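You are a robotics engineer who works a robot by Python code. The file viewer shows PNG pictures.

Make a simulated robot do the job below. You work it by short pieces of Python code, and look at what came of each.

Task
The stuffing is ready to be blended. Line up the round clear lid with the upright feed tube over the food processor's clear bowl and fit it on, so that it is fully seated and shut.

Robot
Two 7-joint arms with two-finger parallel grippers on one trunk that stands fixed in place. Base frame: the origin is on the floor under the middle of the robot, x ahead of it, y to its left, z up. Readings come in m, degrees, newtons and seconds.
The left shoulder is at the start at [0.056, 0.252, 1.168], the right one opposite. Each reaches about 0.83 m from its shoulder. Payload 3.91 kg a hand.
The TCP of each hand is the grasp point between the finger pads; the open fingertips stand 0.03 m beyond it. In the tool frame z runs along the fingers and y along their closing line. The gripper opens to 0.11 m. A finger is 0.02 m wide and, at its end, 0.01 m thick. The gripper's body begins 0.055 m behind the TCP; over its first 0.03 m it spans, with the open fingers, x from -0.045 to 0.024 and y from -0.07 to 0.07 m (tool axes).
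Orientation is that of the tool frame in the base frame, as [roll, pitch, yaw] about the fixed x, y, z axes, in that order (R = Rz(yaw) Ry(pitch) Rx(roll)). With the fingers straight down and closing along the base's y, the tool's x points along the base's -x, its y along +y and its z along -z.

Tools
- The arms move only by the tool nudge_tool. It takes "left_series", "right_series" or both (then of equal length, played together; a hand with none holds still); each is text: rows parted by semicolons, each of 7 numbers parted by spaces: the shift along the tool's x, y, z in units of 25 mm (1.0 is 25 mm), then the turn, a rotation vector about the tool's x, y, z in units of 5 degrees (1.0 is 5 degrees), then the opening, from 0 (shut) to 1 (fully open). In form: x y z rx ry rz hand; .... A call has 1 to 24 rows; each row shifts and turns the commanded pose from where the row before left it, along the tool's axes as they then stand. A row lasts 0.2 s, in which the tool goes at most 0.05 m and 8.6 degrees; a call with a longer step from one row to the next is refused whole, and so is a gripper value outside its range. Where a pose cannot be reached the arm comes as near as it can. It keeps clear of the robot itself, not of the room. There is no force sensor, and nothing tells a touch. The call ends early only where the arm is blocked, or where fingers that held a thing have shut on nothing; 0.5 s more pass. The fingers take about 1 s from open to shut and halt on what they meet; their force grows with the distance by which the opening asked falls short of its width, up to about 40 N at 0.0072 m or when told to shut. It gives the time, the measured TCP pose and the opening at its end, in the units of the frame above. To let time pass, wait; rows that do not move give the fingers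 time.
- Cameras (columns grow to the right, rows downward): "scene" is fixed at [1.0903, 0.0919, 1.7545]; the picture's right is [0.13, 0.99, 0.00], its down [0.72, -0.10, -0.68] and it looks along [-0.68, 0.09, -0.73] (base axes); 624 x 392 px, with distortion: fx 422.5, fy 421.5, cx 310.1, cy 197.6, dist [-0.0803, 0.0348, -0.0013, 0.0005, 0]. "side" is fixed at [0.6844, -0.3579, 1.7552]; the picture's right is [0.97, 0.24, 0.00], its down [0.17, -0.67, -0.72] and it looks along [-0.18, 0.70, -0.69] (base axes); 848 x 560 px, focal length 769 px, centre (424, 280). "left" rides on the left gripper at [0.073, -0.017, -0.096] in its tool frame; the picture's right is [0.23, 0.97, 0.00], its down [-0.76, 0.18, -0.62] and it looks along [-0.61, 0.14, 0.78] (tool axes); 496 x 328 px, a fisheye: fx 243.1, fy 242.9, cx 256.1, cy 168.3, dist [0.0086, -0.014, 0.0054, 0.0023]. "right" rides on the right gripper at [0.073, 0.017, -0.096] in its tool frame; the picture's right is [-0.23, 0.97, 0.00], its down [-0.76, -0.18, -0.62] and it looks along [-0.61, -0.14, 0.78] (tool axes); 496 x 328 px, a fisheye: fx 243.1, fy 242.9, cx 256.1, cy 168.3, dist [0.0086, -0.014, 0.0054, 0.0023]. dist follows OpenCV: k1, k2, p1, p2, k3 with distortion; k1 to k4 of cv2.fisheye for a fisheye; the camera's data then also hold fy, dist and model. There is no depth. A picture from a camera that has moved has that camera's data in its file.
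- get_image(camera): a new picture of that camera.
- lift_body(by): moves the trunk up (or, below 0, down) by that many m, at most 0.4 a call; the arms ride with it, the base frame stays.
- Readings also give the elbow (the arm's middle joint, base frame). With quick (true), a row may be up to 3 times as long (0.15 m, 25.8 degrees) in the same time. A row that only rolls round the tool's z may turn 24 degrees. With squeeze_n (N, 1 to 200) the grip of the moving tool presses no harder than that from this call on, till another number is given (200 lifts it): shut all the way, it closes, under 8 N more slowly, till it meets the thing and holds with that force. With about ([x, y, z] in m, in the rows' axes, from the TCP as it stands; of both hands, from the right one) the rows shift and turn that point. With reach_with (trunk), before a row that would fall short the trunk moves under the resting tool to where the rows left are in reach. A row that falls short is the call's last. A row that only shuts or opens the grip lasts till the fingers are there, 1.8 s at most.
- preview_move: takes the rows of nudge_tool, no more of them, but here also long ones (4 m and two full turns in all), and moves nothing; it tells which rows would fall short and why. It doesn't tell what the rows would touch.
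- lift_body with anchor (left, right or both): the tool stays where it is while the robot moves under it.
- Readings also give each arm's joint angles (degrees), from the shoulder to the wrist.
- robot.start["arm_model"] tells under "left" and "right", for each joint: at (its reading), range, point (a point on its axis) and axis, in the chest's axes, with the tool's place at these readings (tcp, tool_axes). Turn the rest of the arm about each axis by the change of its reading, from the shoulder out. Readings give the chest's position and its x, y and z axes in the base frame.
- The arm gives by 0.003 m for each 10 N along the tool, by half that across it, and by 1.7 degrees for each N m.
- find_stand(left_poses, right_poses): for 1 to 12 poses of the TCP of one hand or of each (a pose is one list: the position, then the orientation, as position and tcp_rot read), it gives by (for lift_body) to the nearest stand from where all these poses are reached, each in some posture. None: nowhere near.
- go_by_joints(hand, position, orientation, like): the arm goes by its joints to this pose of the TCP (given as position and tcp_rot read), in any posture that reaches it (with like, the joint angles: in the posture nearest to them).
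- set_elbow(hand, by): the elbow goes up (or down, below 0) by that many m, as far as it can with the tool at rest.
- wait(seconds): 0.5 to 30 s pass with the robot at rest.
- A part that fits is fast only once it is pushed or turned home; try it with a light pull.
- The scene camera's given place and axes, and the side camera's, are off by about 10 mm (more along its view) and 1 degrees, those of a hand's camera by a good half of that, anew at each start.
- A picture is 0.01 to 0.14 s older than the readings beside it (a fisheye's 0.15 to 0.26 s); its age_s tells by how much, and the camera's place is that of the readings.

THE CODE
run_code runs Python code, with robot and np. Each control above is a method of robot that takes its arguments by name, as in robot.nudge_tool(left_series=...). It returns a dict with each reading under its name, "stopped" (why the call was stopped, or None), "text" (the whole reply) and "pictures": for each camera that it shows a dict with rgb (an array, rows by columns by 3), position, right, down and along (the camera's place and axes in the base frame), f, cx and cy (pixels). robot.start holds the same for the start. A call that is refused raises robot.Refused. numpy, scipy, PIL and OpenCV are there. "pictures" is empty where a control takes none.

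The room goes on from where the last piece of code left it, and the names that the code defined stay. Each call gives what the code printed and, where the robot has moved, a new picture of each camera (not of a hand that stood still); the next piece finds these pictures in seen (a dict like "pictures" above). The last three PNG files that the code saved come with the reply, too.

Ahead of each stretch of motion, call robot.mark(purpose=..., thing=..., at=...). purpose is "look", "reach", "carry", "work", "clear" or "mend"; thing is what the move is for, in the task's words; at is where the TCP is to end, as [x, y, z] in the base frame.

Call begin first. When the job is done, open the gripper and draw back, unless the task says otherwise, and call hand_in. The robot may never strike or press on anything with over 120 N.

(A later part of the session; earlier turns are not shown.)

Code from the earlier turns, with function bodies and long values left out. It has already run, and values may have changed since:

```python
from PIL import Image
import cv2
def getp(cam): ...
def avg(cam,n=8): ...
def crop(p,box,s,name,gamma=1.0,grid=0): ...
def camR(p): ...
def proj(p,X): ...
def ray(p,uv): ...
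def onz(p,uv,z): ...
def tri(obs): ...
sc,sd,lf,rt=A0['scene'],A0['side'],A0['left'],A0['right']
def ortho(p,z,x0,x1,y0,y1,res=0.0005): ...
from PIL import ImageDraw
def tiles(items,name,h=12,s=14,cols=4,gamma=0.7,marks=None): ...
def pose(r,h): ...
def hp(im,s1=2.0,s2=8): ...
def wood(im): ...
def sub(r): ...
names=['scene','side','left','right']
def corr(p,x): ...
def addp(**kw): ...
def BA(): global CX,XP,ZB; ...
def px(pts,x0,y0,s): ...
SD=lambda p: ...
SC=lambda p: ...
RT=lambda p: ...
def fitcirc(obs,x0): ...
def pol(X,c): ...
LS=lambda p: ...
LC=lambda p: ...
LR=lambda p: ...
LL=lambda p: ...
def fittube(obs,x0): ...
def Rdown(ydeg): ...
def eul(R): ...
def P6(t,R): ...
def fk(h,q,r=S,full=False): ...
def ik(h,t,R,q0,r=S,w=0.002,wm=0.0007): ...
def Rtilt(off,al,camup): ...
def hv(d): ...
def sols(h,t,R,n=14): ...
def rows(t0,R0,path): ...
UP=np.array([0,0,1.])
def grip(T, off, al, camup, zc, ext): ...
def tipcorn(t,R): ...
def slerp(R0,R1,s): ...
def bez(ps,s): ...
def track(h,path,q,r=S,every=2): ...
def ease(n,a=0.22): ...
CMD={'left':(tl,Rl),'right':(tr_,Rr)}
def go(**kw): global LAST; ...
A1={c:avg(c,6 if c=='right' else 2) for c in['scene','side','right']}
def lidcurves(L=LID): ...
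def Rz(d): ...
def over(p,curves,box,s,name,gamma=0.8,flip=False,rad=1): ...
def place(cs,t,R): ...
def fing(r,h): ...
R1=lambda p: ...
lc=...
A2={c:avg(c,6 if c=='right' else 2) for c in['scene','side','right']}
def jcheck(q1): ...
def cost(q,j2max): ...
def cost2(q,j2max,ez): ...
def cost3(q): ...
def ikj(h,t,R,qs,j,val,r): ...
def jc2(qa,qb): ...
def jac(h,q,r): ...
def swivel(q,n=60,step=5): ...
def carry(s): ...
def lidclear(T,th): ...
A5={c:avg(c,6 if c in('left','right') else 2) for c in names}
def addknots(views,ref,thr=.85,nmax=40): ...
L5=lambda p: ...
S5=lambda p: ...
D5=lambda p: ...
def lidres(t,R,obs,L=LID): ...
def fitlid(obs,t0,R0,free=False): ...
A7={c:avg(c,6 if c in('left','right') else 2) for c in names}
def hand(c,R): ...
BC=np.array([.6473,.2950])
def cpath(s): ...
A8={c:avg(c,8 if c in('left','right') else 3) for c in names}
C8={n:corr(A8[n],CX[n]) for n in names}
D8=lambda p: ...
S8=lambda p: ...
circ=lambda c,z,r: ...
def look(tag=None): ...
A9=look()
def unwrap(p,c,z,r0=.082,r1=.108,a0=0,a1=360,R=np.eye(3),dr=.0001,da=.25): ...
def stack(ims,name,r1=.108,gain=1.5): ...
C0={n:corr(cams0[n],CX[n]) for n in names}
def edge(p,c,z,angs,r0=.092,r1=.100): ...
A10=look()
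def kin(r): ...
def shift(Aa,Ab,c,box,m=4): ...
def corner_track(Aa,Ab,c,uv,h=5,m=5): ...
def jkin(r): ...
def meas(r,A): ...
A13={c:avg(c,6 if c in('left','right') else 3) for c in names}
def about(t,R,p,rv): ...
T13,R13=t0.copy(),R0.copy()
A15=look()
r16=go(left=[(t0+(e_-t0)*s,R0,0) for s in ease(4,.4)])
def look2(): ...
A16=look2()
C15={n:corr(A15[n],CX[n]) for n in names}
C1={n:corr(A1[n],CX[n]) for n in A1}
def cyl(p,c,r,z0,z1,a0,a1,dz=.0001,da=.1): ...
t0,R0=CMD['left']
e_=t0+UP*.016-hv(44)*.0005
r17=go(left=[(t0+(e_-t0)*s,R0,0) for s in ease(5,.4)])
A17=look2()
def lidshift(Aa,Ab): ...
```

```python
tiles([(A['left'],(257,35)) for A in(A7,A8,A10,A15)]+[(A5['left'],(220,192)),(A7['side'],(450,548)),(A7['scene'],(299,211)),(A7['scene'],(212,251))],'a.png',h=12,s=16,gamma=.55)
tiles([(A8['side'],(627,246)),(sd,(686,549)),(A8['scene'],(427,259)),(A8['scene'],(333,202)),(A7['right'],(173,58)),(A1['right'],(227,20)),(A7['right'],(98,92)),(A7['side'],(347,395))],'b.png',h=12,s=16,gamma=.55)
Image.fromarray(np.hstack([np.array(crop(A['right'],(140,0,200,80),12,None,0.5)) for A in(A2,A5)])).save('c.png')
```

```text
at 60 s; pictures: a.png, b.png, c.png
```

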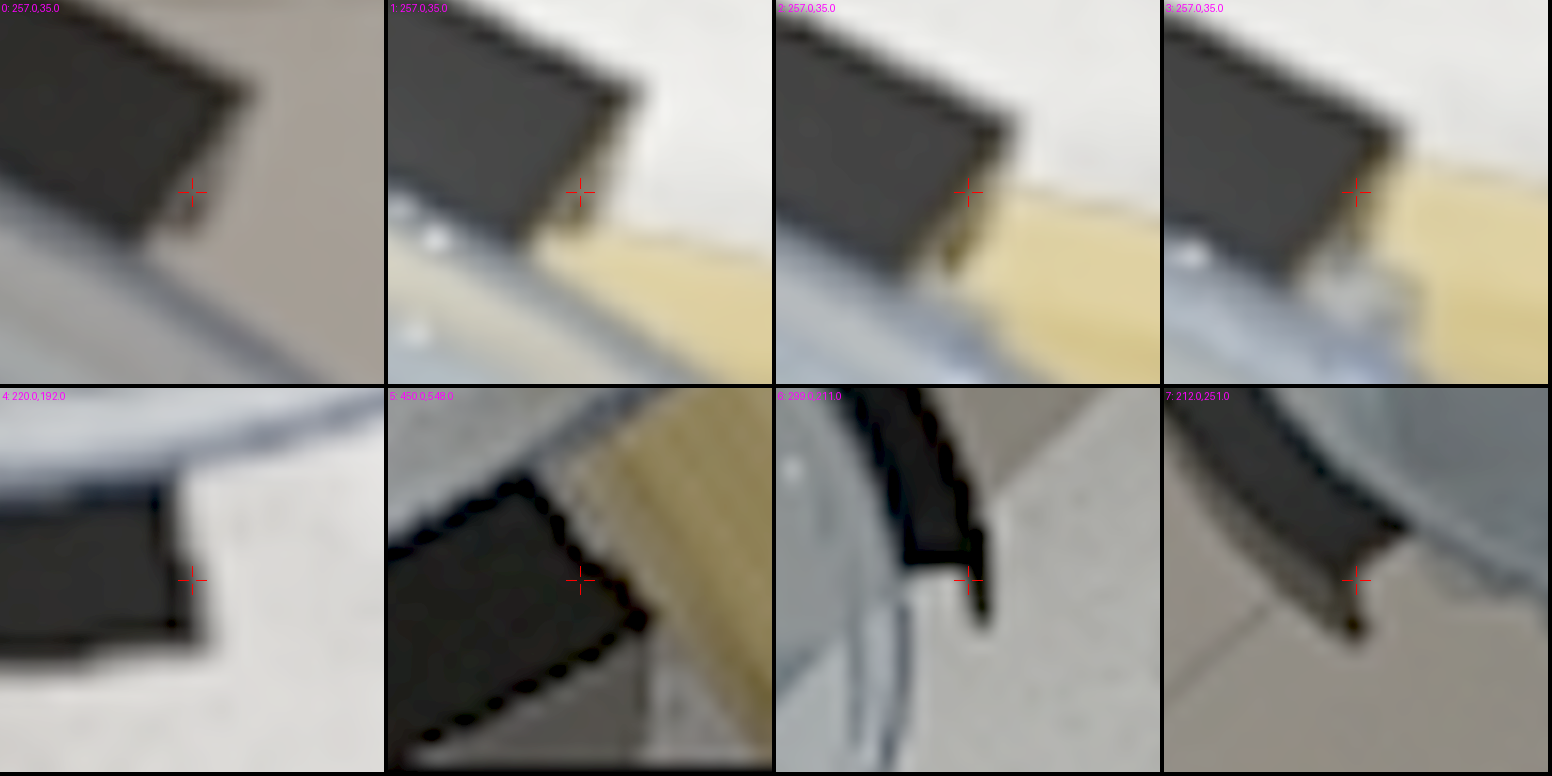

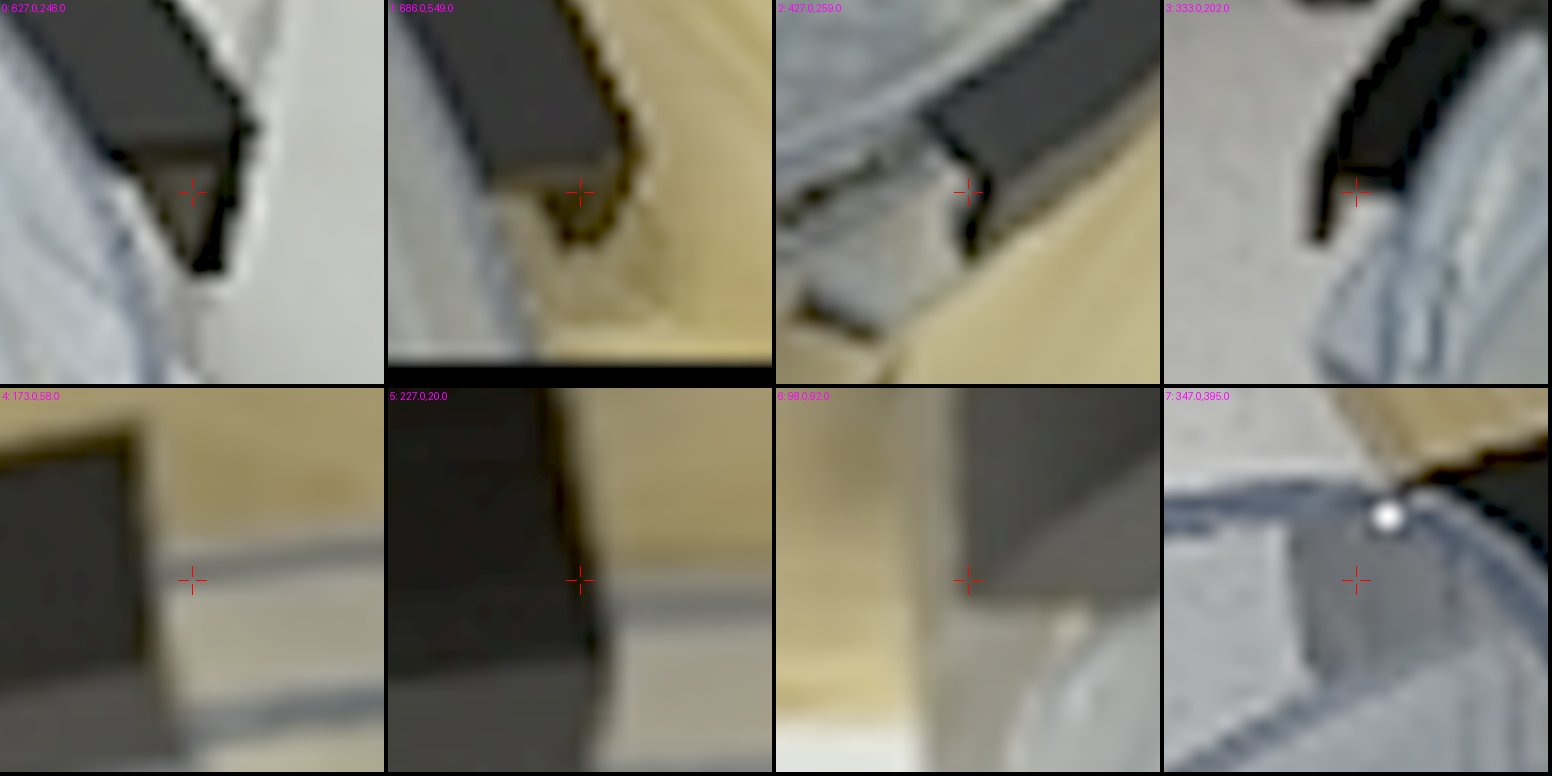

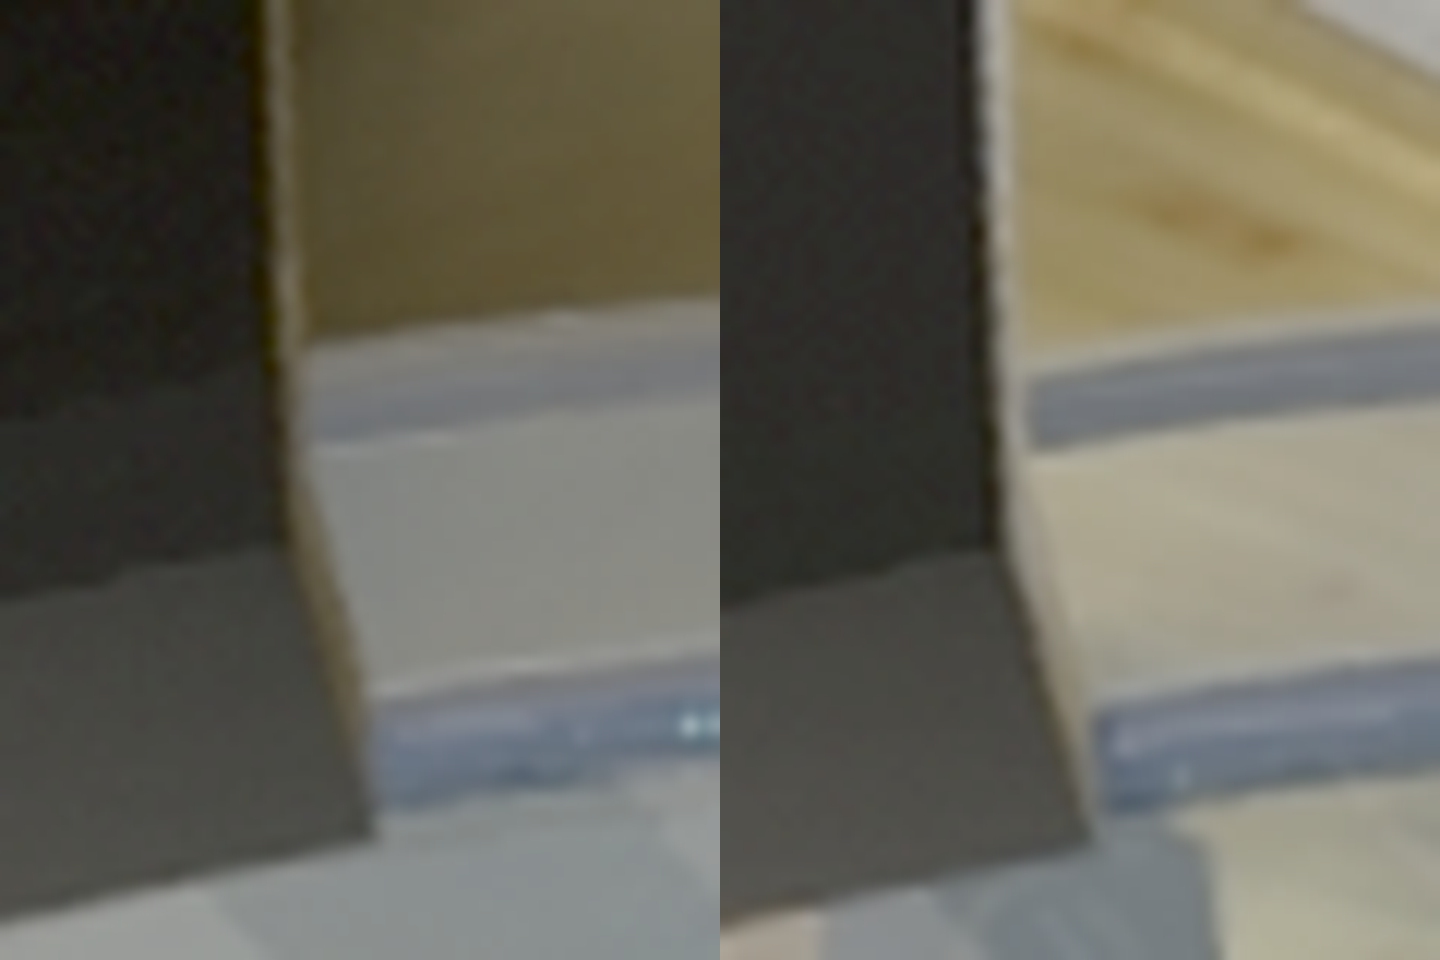

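```python
t0,R0=CMD['left']; T17=t0.copy()
lidc=np.array([*BC,1.160]); ax=hv(43.8)   # + about ax: key side down
pl=[]
for dz,a_,f in[(.0012,0,0),(.004,0,0),(.008,-.1,.2),(.012,-.2,.45),(.0155,-.3,.65),(.0185,-.35,.82),(.0208,-.4,.95),(.022,-.4,1)]:
    t,R=about(T17,R13,lidc,ax*a_); pl.append((t+np.array([0,-.0007,-dz])+hv(44)*.002*f,R,0))
robot.mark(purpose='work',thing="clear lid, pressed home on the bowl",at=list(map(float,T17-UP*.009)))
r18=go(left=pl)
A18=look2(); meas(r18,A18); lidshift(A15,A18)
```

```text
time: 62.7
left_position: [0.6714, 0.2546, 1.2395]
left_tcp_rot: [179.5, -36.3, 44.5]
left_gripper_width: 0.0519
left_joint angles: [147.9, 19.2, -114.6, 59.8, -92.0, 89.0, 78.0]
left_elbow: [0.3312, 0.3365, 1.3383]
right_position: [0.5147, -0.1311, 1.1914]
right_tcp_rot: [179.8, 55.2, -64.9]
right_gripper_width: 0.1084
right_joint angles: [109.6, 34.1, -58.5, 75.8, 132.3, -95.9, -60.4]
right_elbow: [0.3459, -0.4167, 1.1642]
left joints allow a turn about the tool's z of: [250.0, -90.0]
trunk travel left (down, up): [-0.429, 0.086]
chest position: [0.0366, -0.0008, 1.175]
chest axes: [[0.9166, 0.0004, -0.3997], [0.0, 1.0, 0.001], [0.3997, -0.0009, 0.9166]]
left err mm [-1.7844 -3.0607 17.7882] deg [ 1.1248 -0.5815  0.5042]
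right err mm [ 0.5412 -0.6786 -0.5479] deg [0.1327 0.1883 0.264 ]
kin (array([0.6476, 0.2957, 1.1694]), array([  1.2,   0. , -45.7])) joint kin (array([0.6494, 0.2976, 1.1683]), array([  1.1 ,   0.01, -45.72]))
{175: 97.6, 185: 97.1, 355: 95.1, 4: 94.7} {75: 96.1, 82: 96.2, 254: 95.4, 262: 95.5}
offset x -0.77 along 78 0.35
bowl foot (-0.4, -0.04) (-0.26, -0.36) handle (-1.67, -0.03) (-0.4, -0.92)
tabA (-0.65, -0.37) tabB (-0.32, 0.22) tube (-0.58, 0.75) handle (-0.94, 0.12) base (-0.06, 0.06)
at 64 s; pictures: scene, left, side, a.png, b.png, c.png
```

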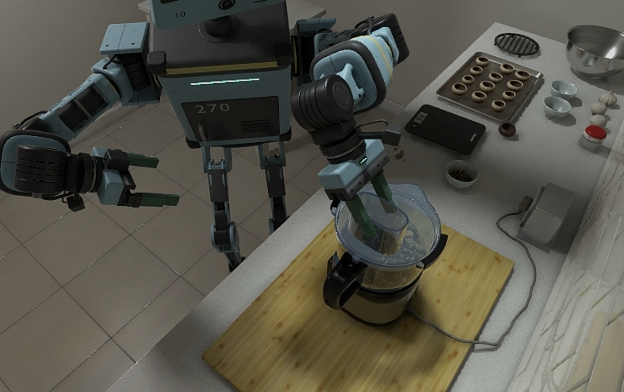

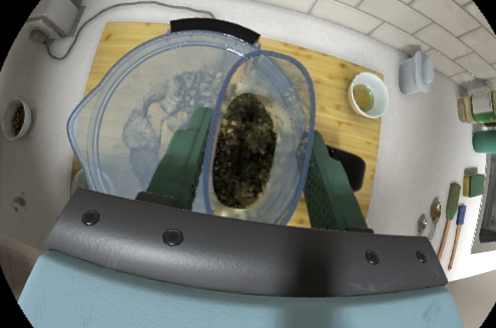

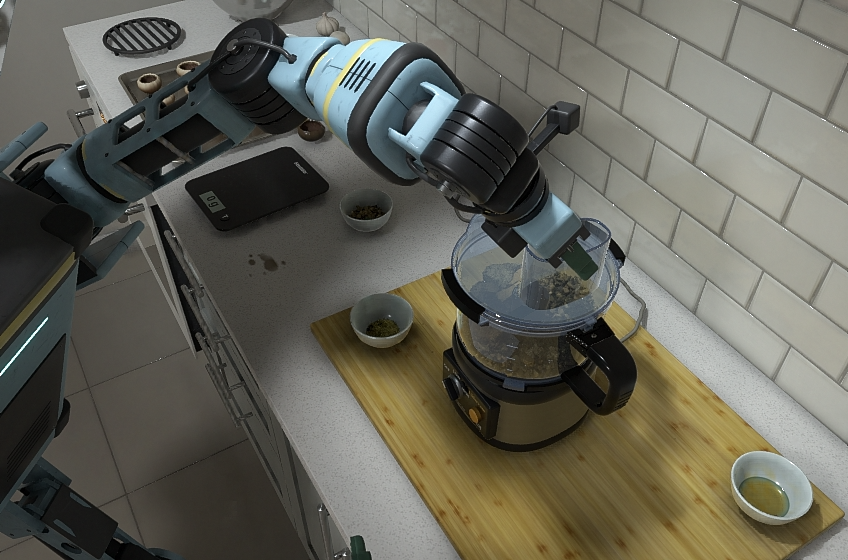

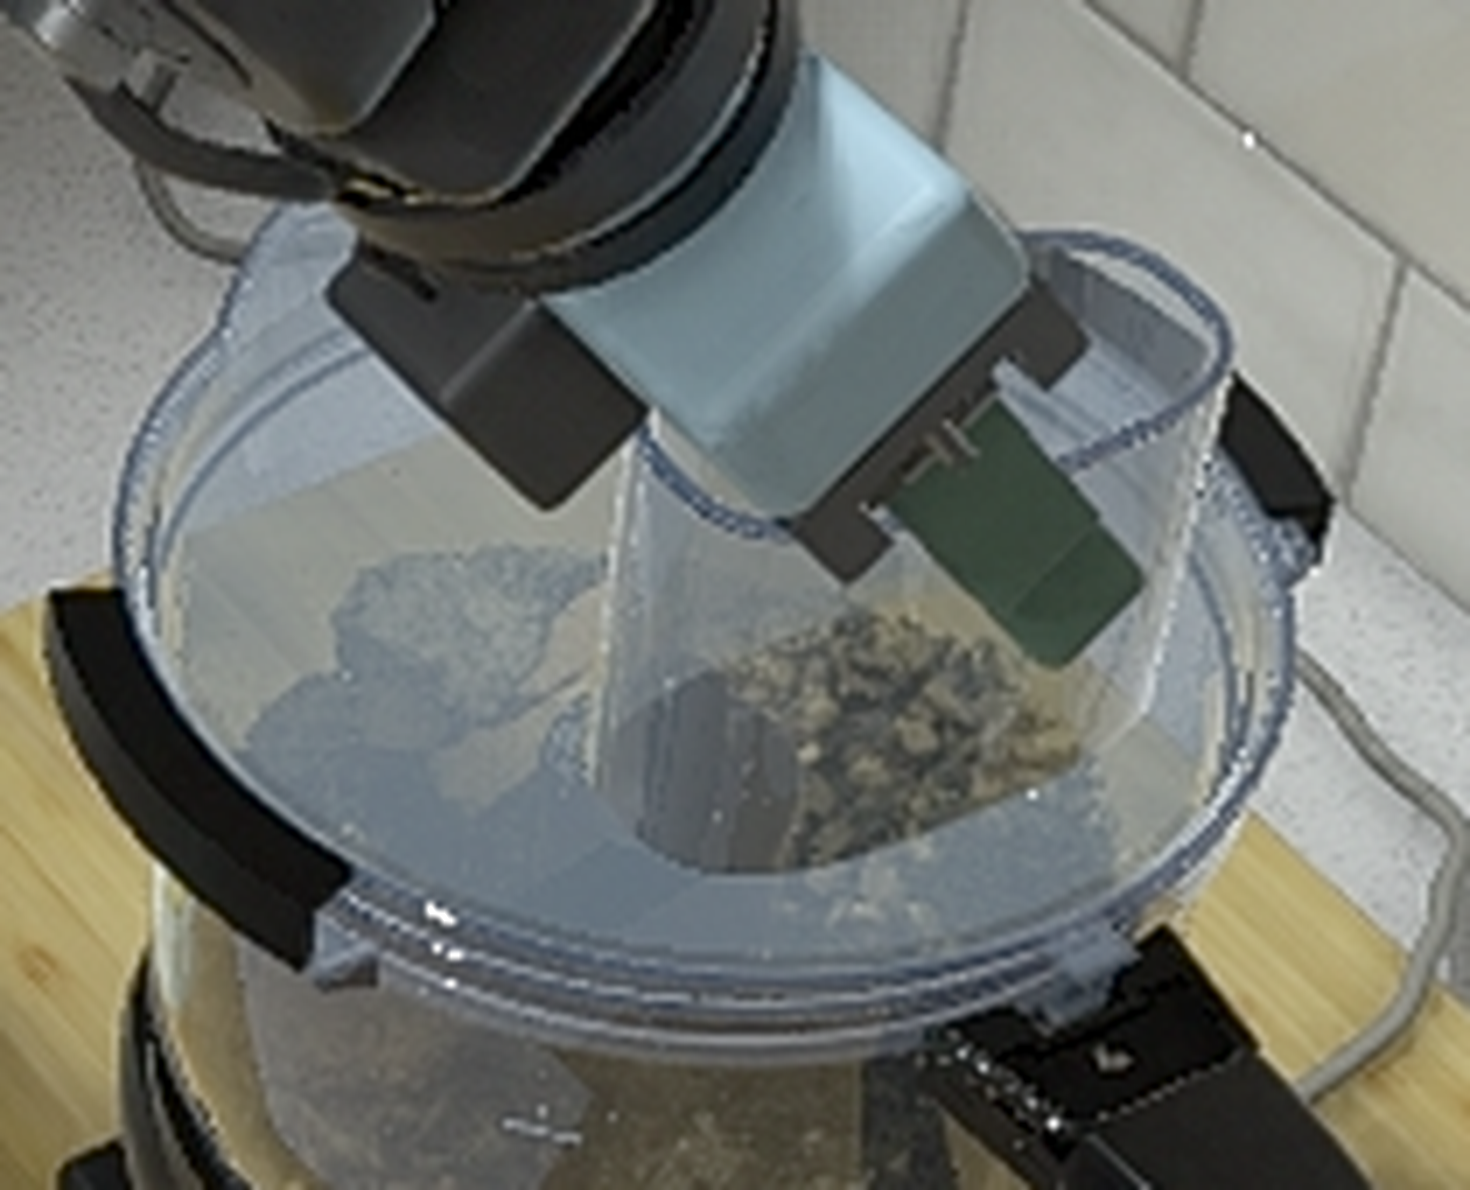

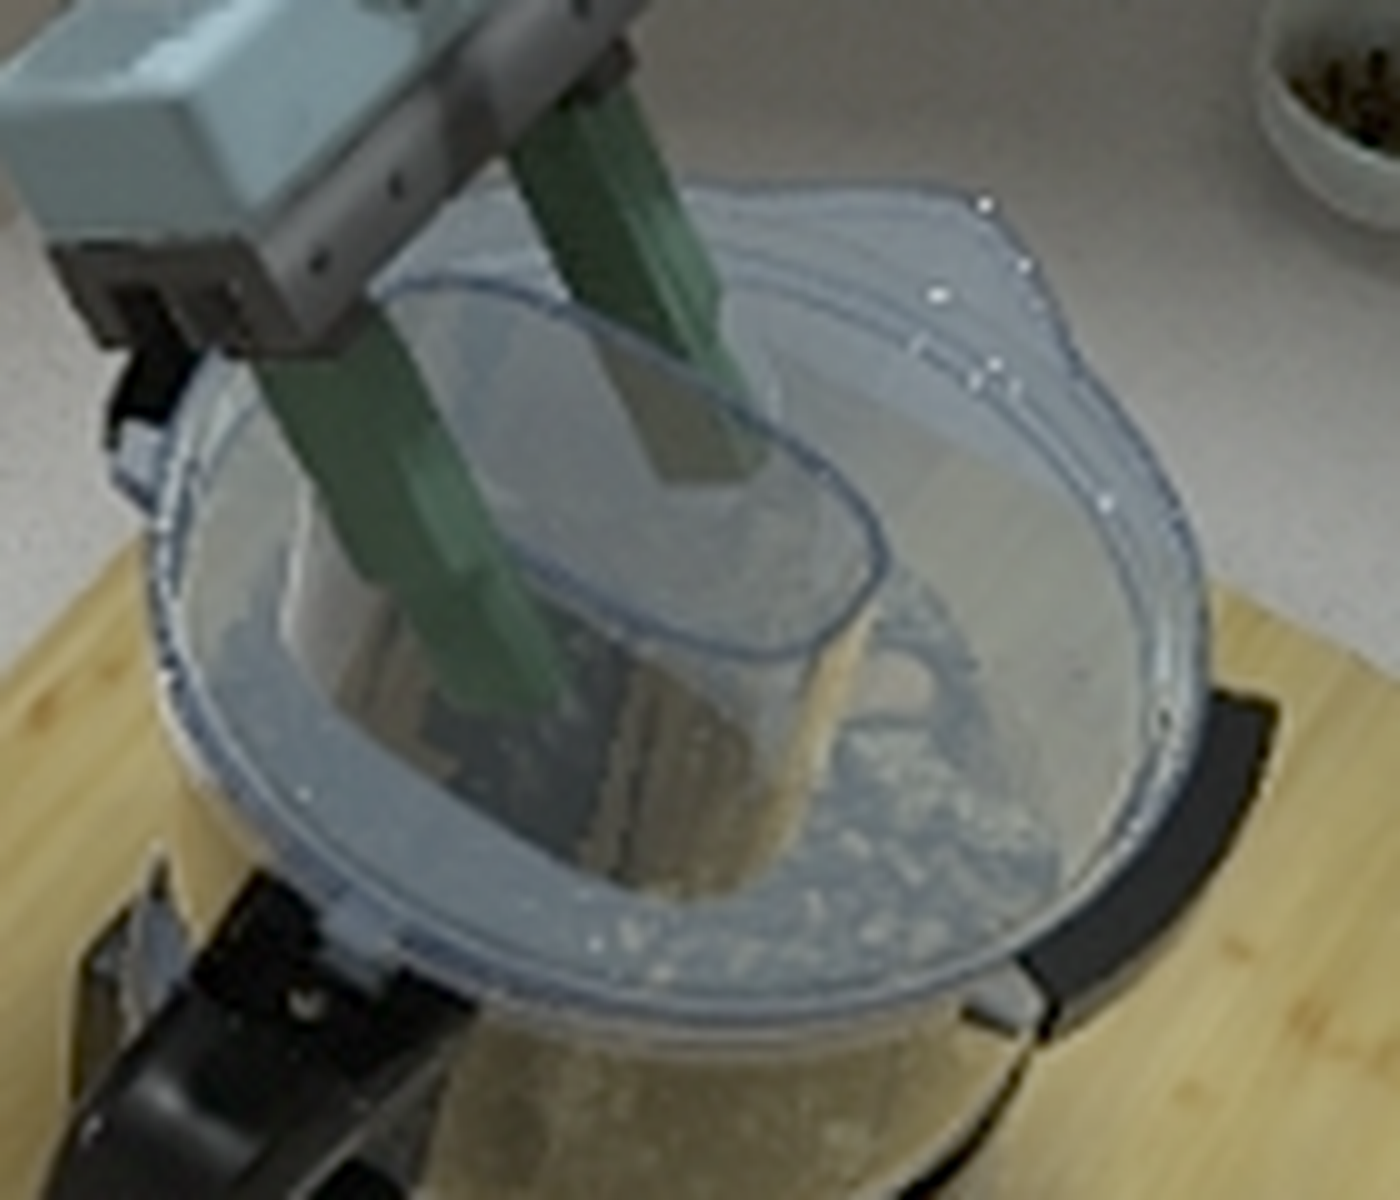

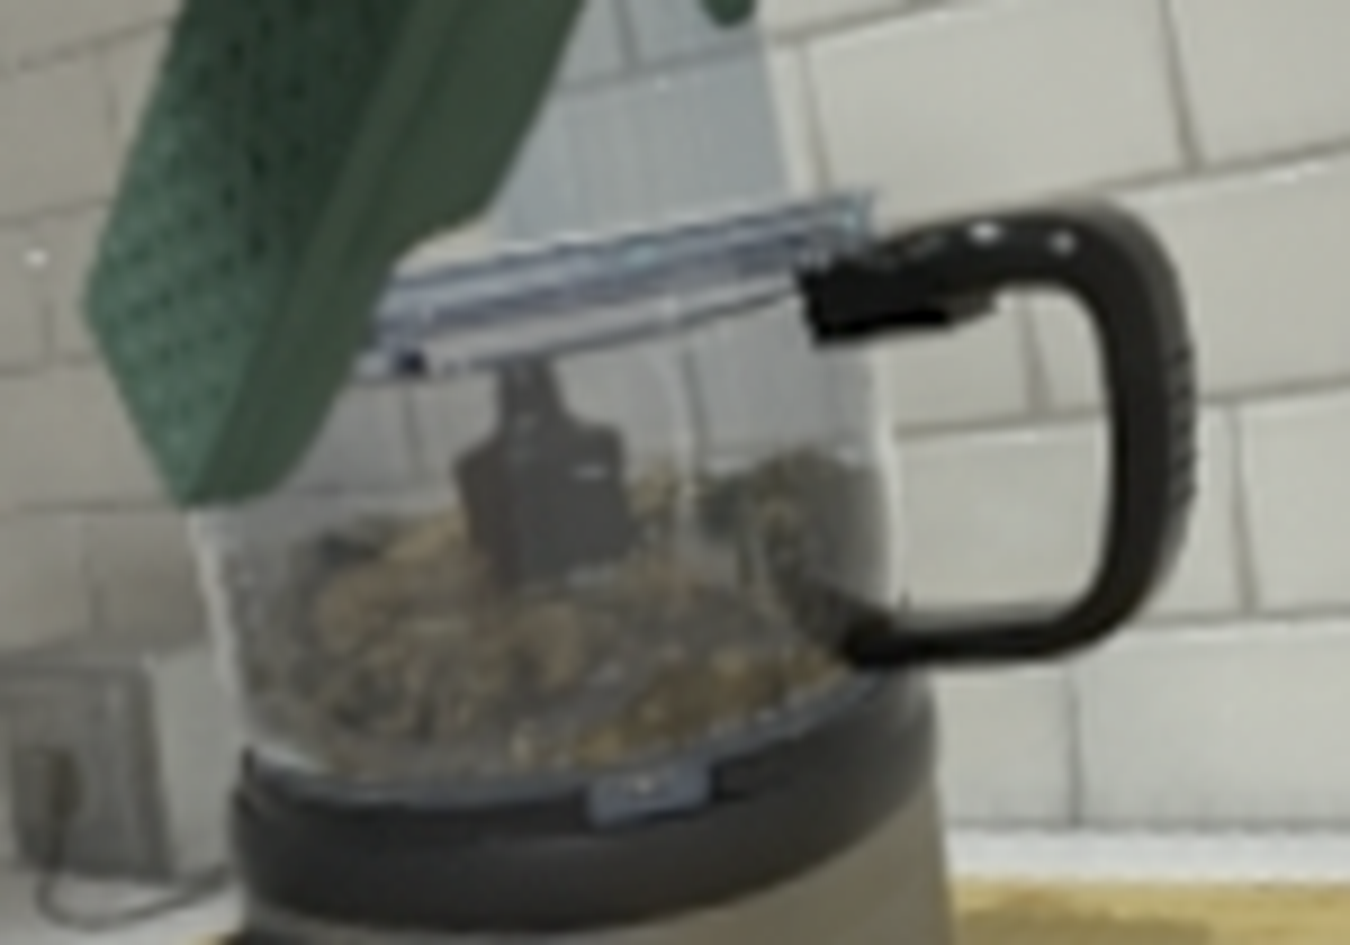

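```python
for nm,A in(('8',A8),('9',A9),('10',A10),('13',A13),('15',A15),('16',A16),('17',A17),('18',A18)):
    print(nm,'in hand: tab',shift(A8,A,'left',(165,9,185,25),8),'tube',shift(A8,A,'left',(285,48,318,85),6))
C18={n:corr(A18[n],CX[n]) for n in names}
pk={'8':[((335,843),(108,355)),((1376,397),(1087,940)),((378,802),(165,372)),((1315,415),(1048,900))],
    '15':[((318,912),(108,410)),((1338,492),(1062,998)),((360,874),(163,427)),((1278,508),(1024,958))],
    '18':[((312,912),(106,406)),((1333,500),(1055,998)),((353,873),(160,423)),((1272,516),(1018,960))]}
for k,v in pk.items():
    for a_,b_ in v:
        X,e=tri([(C18['side'],D8(a_)),(C18['scene'],S8(b_))]); print(k,X,e[0],pol(X,BC))
Image.fromarray(np.vstack([cyl(C[n],BC,.095,1.145,1.180,a0,a0+140) for n,C,a0 in(('scene',C0,50),('scene',C18,50),('scene',C0,270),('scene',C18,270))])).save('a.png')
crop(A18['left'],(50,0,330,210),5.5,'b.png',1.2)
tiles([(A[n],uv) for A in(A15,A18) for n,uv in(('side',(481,319)),('side',(622,259)),('scene',(332,209)),('scene',(423,264)))],'c.png',h=12,s=16,gamma=.6)
```

```text
8 in hand: tab (-0.01, 0.02) tube (0.0, -0.01)
9 in hand: tab (-0.18, 1.36) tube (0.26, 0.53)
10 in hand: tab (-0.22, 2.14) tube (-0.77, -0.2)
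13 in hand: tab (-0.23, 2.4) tube (-0.06, 0.97)
15 in hand: tab (-0.22, 2.38) tube (-0.1, 0.97)
16 in hand: tab (-0.44, 2.79) tube (-0.15, 1.09)
17 in hand: tab (-0.35, 2.96) tube (-0.18, 1.1)
18 in hand: tab (0.1, 4.8) tube (-0.33, 1.26)
8 [0.6038 0.198  1.1885] [-0.1 -0.2] (np.float64(0.1063), np.float64(-114.2))
8 [0.7484 0.3362 1.1906] [0.3 0.5] (np.float64(0.1092), np.float64(22.2))
8 [0.6086 0.2078 1.1884] [0.  0.1] (np.float64(0.0954), np.float64(-114.0))
8 [0.7391 0.3327 1.1883] [0.1 0.1] (np.float64(0.0992), np.float64(22.4))
15 [0.602  0.1991 1.1716] [0.  0.1] (np.float64(0.106), np.float64(-115.3))
15 [0.746  0.3373 1.169 ] [0.1 0.2] (np.float64(0.1073), np.float64(23.2))
15 [0.6067 0.2087 1.1713] [0.1 0.2] (np.float64(0.0954), np.float64(-115.2))
15 [0.7366 0.3338 1.1669] [-0.  -0.1] (np.float64(0.0974), np.float64(23.5))
18 [0.6011 0.1989 1.1717] [0. 0.] (np.float64(0.1067), np.float64(-115.7))
18 [0.7453 0.3364 1.1679] [0.1 0.1] (np.float64(0.1064), np.float64(22.9))
18 [0.6058 0.2083 1.1715] [0.2 0.3] (np.float64(0.0961), np.float64(-115.6))
18 [0.7359 0.3332 1.1654] [-0.  -0.1] (np.float64(0.0965), np.float64(23.3))
at 64 s; pictures: a.png, b.png, c.png
```

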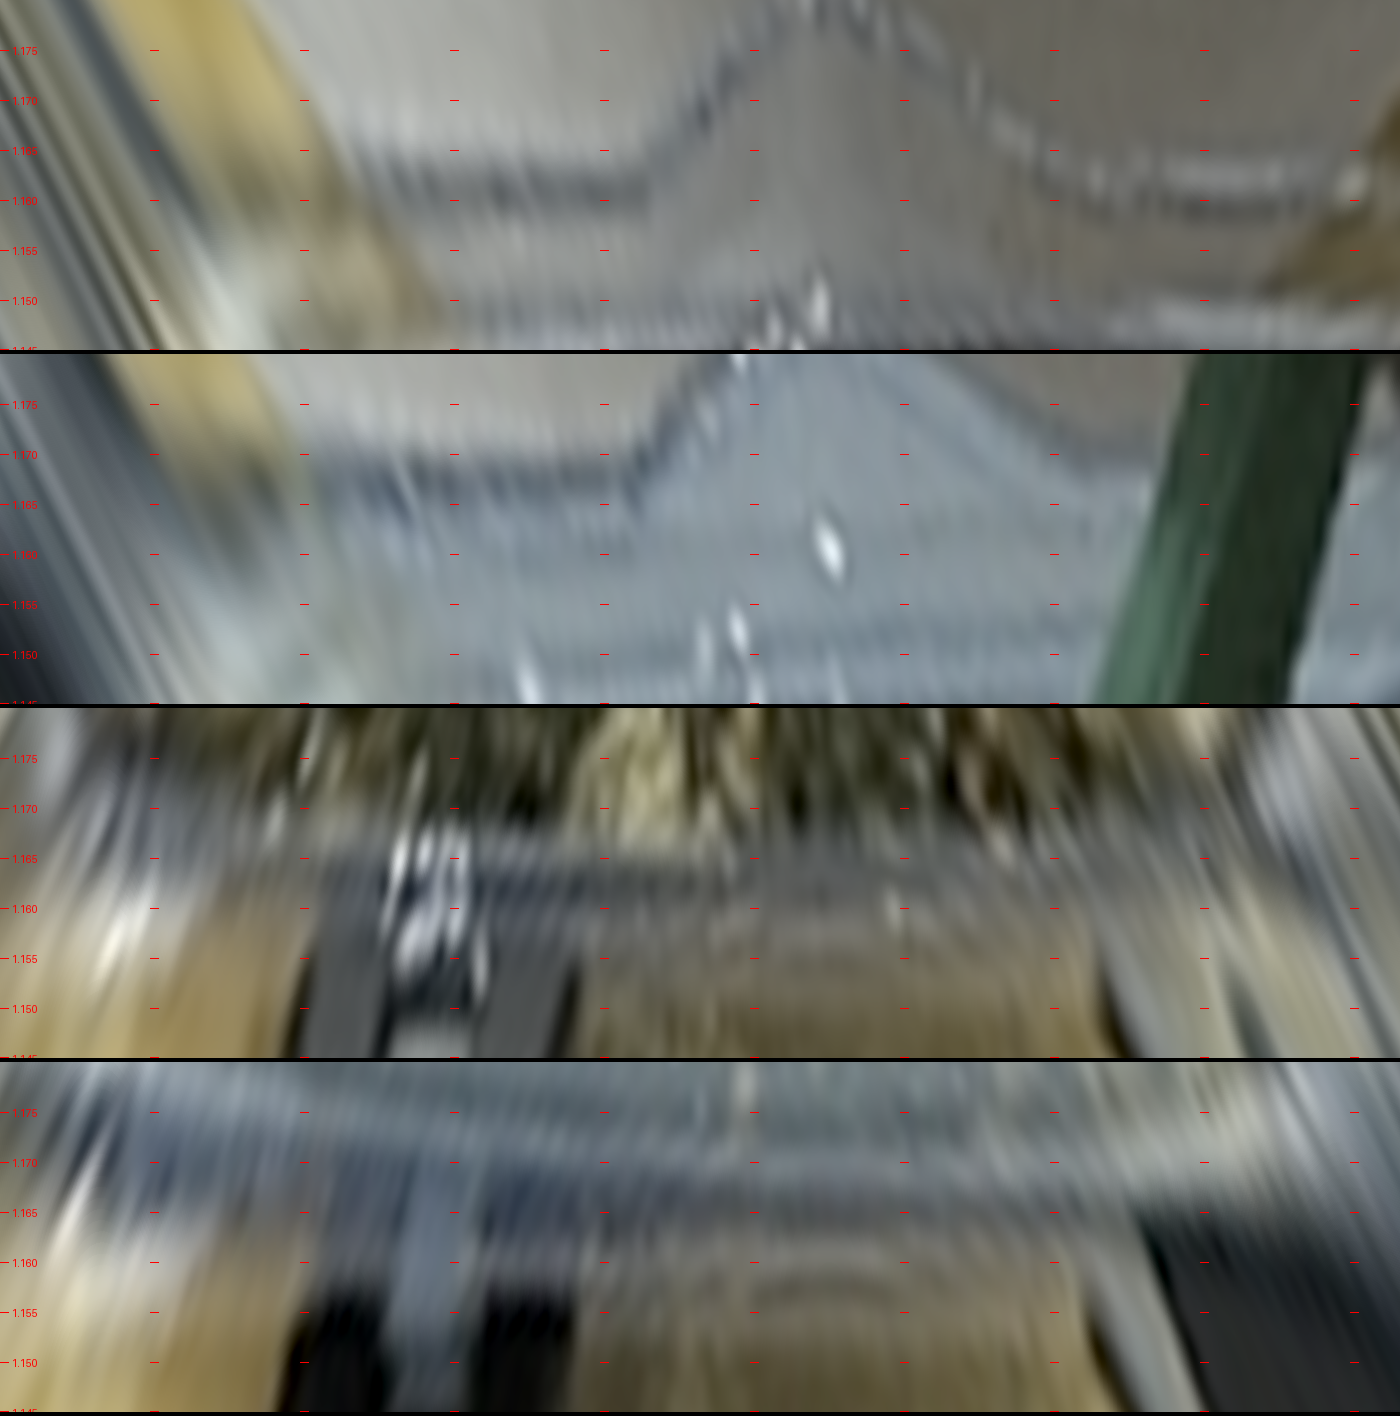

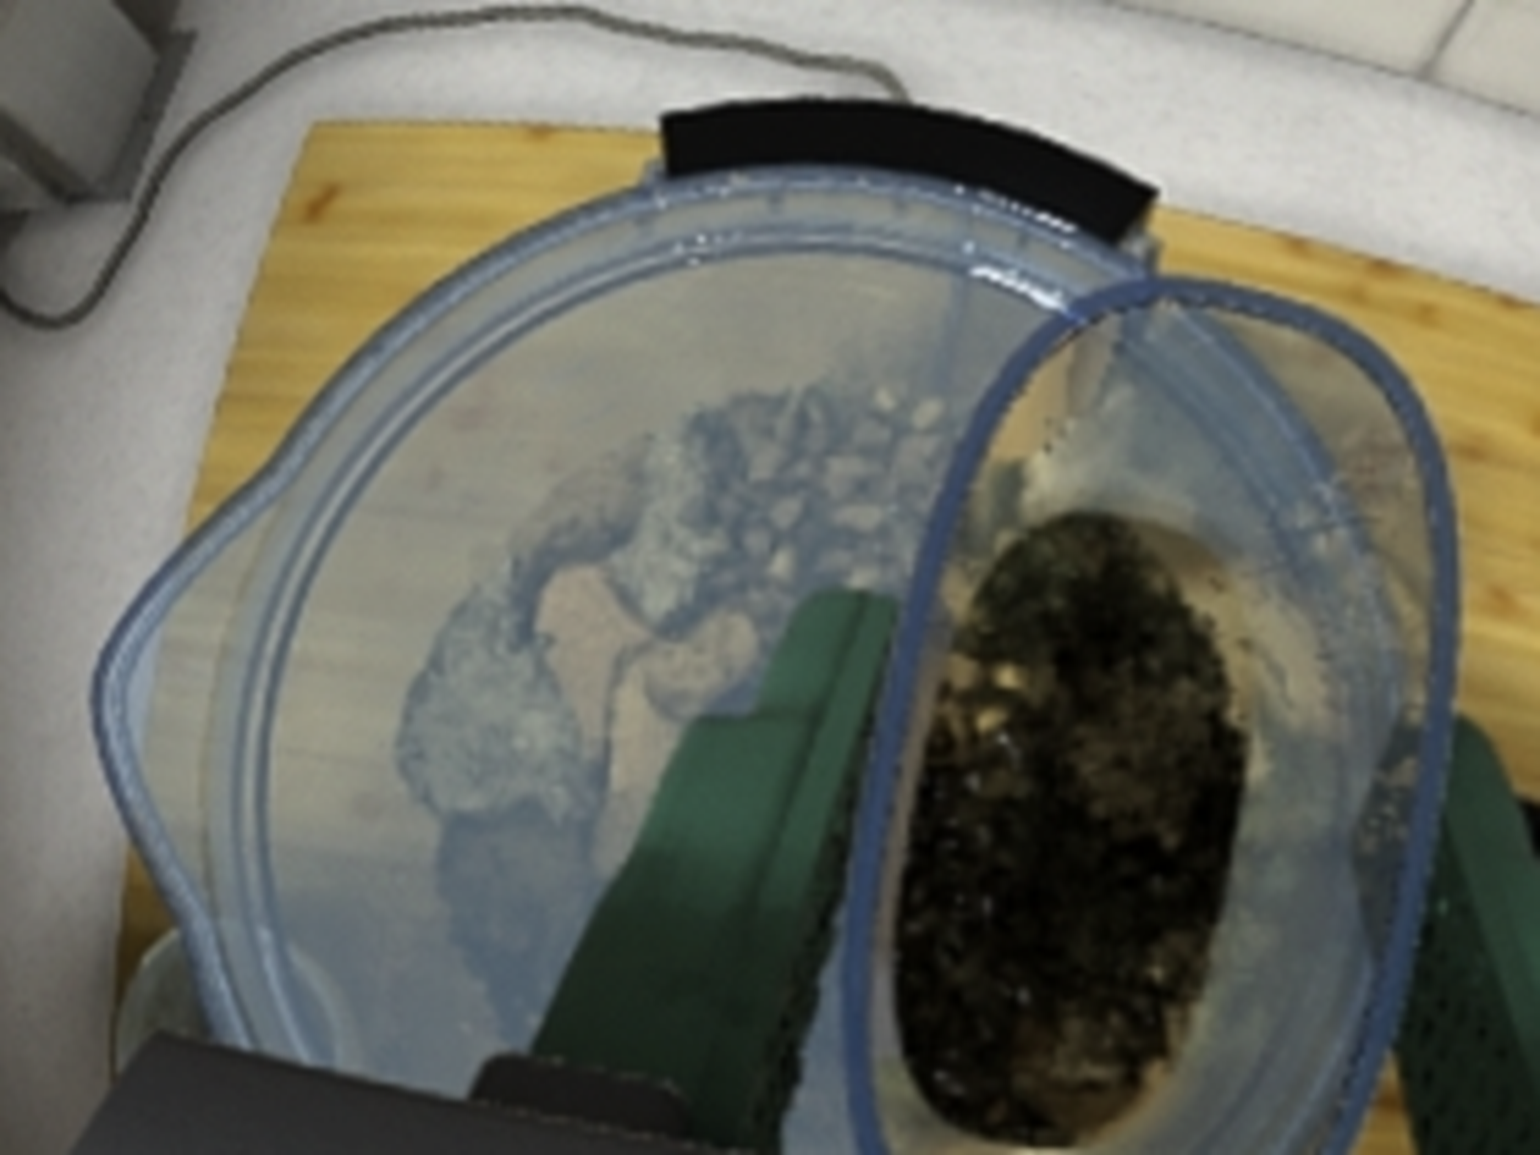

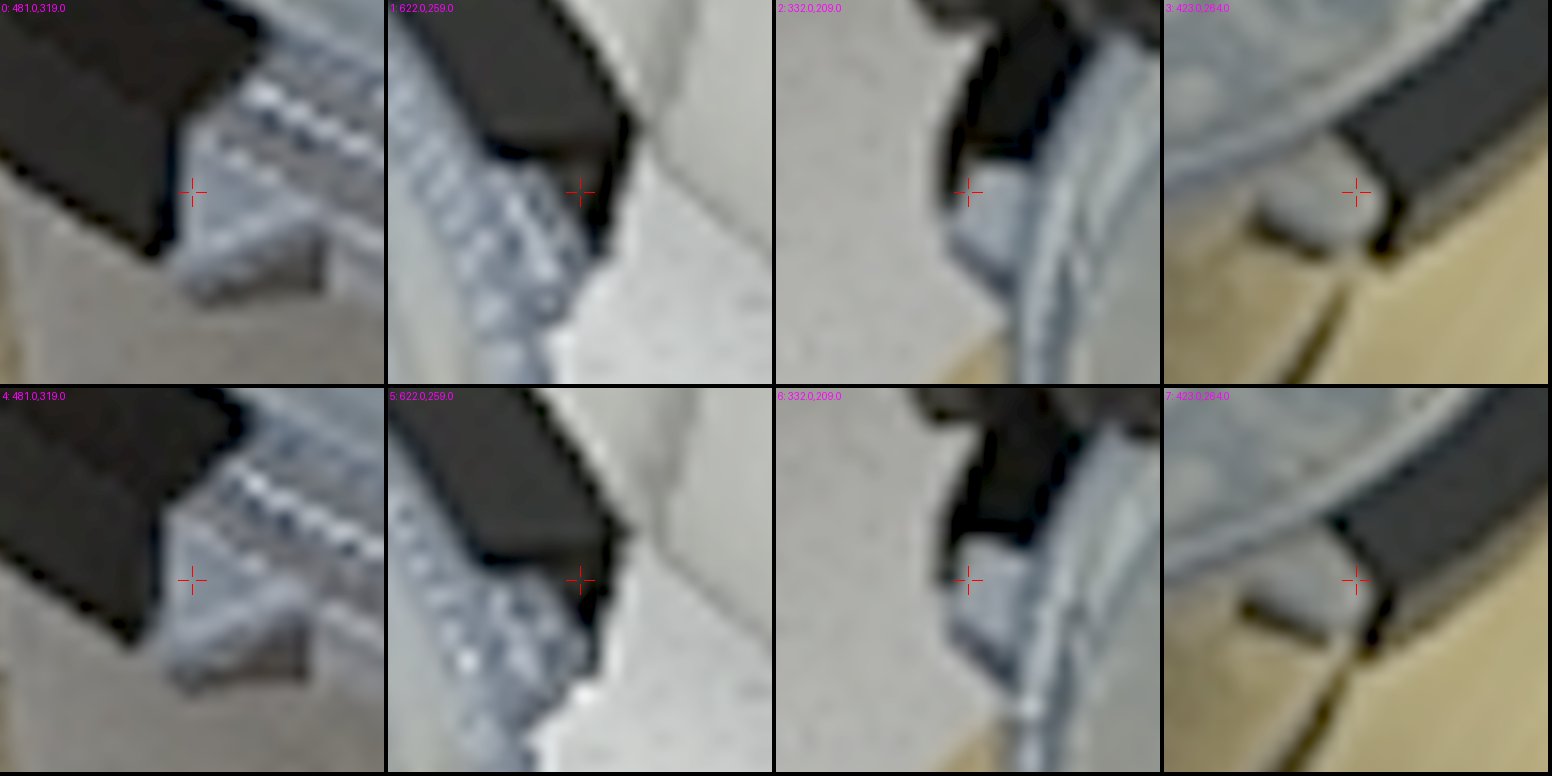

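```python
kx=hv(313.8)  # + about kx: near tab (A) down
def lidcmd(dA,dK,dz,roll,pitch):
    t,R=about(T17,R13,lidc,kx*roll+ax*pitch); return (t+hv(223.8)*dA/1000+kx*dK/1000+UP*dz/1000,R,0)
pl=[lidcmd(-1.2,.5,-19,0,-.3),lidcmd(-.5,.5,-12,.2,.1),lidcmd(.3,.6,-6,.4,.4),lidcmd(1.2,.7,-4.2,.5,.5),lidcmd(2,.7,-4.2,.5,.5)]
robot.mark(purpose='mend',thing="clear lid, one tab caught on the bowl's flange",at=list(map(float,pl[-1][0])))
r19=go(left=pl)
A19=look2(); meas(r19,A19); lidshift(A18,A19); print('in hand',shift(A8,A19,'left',(165,9,185,25),8))
def tabs(As): tiles([(A[n],uv) for A in As for n,uv in(('side',(481,319)),('side',(622,259)),('scene',(332,209)),('scene',(423,264)))],'c.png',h=12,s=16,gamma=.6)
tabs([A18,A19])
```

```text
time: 65.8
left_position: [0.6715, 0.2544, 1.2406]
left_tcp_rot: [-179.9, -36.3, 43.5]
left_gripper_width: 0.0518
left_joint angles: [148.2, 19.0, -114.6, 60.0, -91.9, 89.2, 77.5]
left_elbow: [0.3292, 0.3355, 1.3425]
right_position: [0.5134, -0.1303, 1.1932]
right_tcp_rot: [179.7, 55.1, -64.9]
right_gripper_width: 0.1084
right_joint angles: [109.9, 34.1, -58.4, 75.8, 132.3, -95.9, -60.2]
right_elbow: [0.3468, -0.4166, 1.1659]
left joints allow a turn about the tool's z of: [250.0, -90.0]
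trunk travel left (down, up): [-0.429, 0.086]
chest position: [0.0365, 0.0005, 1.1746]
chest axes: [[0.9159, -0.0002, -0.4013], [0.0, 1.0, -0.0004], [0.4013, 0.0004, 0.9159]]
left err mm [0.3311 0.7653 1.8743] deg [ 0.4749 -0.5141 -0.153 ]
right err mm [-0.7588  0.1214  1.2521] deg [0.0178 0.198  0.3459]
kin (array([0.6478, 0.2962, 1.1709]), array([  1.2 ,   0.49, -46.34])) joint kin (array([0.6482, 0.2958, 1.1711]), array([  1.26,   0.44, -46.35]))
{175: 97.4, 185: 97.1, 355: 95.1, 4: 94.7} {75: 95.9, 82: 96.3, 254: 95.5, 262: 95.4}
offset x -0.72 along 78 0.32
bowl foot (-0.44, -0.03) (0.77, -0.86) handle (-1.81, 0.14) (-0.6, -0.67)
tabA (-0.03, -1.04) tabB (0.11, -0.18) tube (-0.19, -0.77) handle (-0.12, 0.15) base (-0.02, 0.02)
in hand (0.26, 4.4)
at 66 s; pictures: scene, side, a.png, b.png, c.png
```

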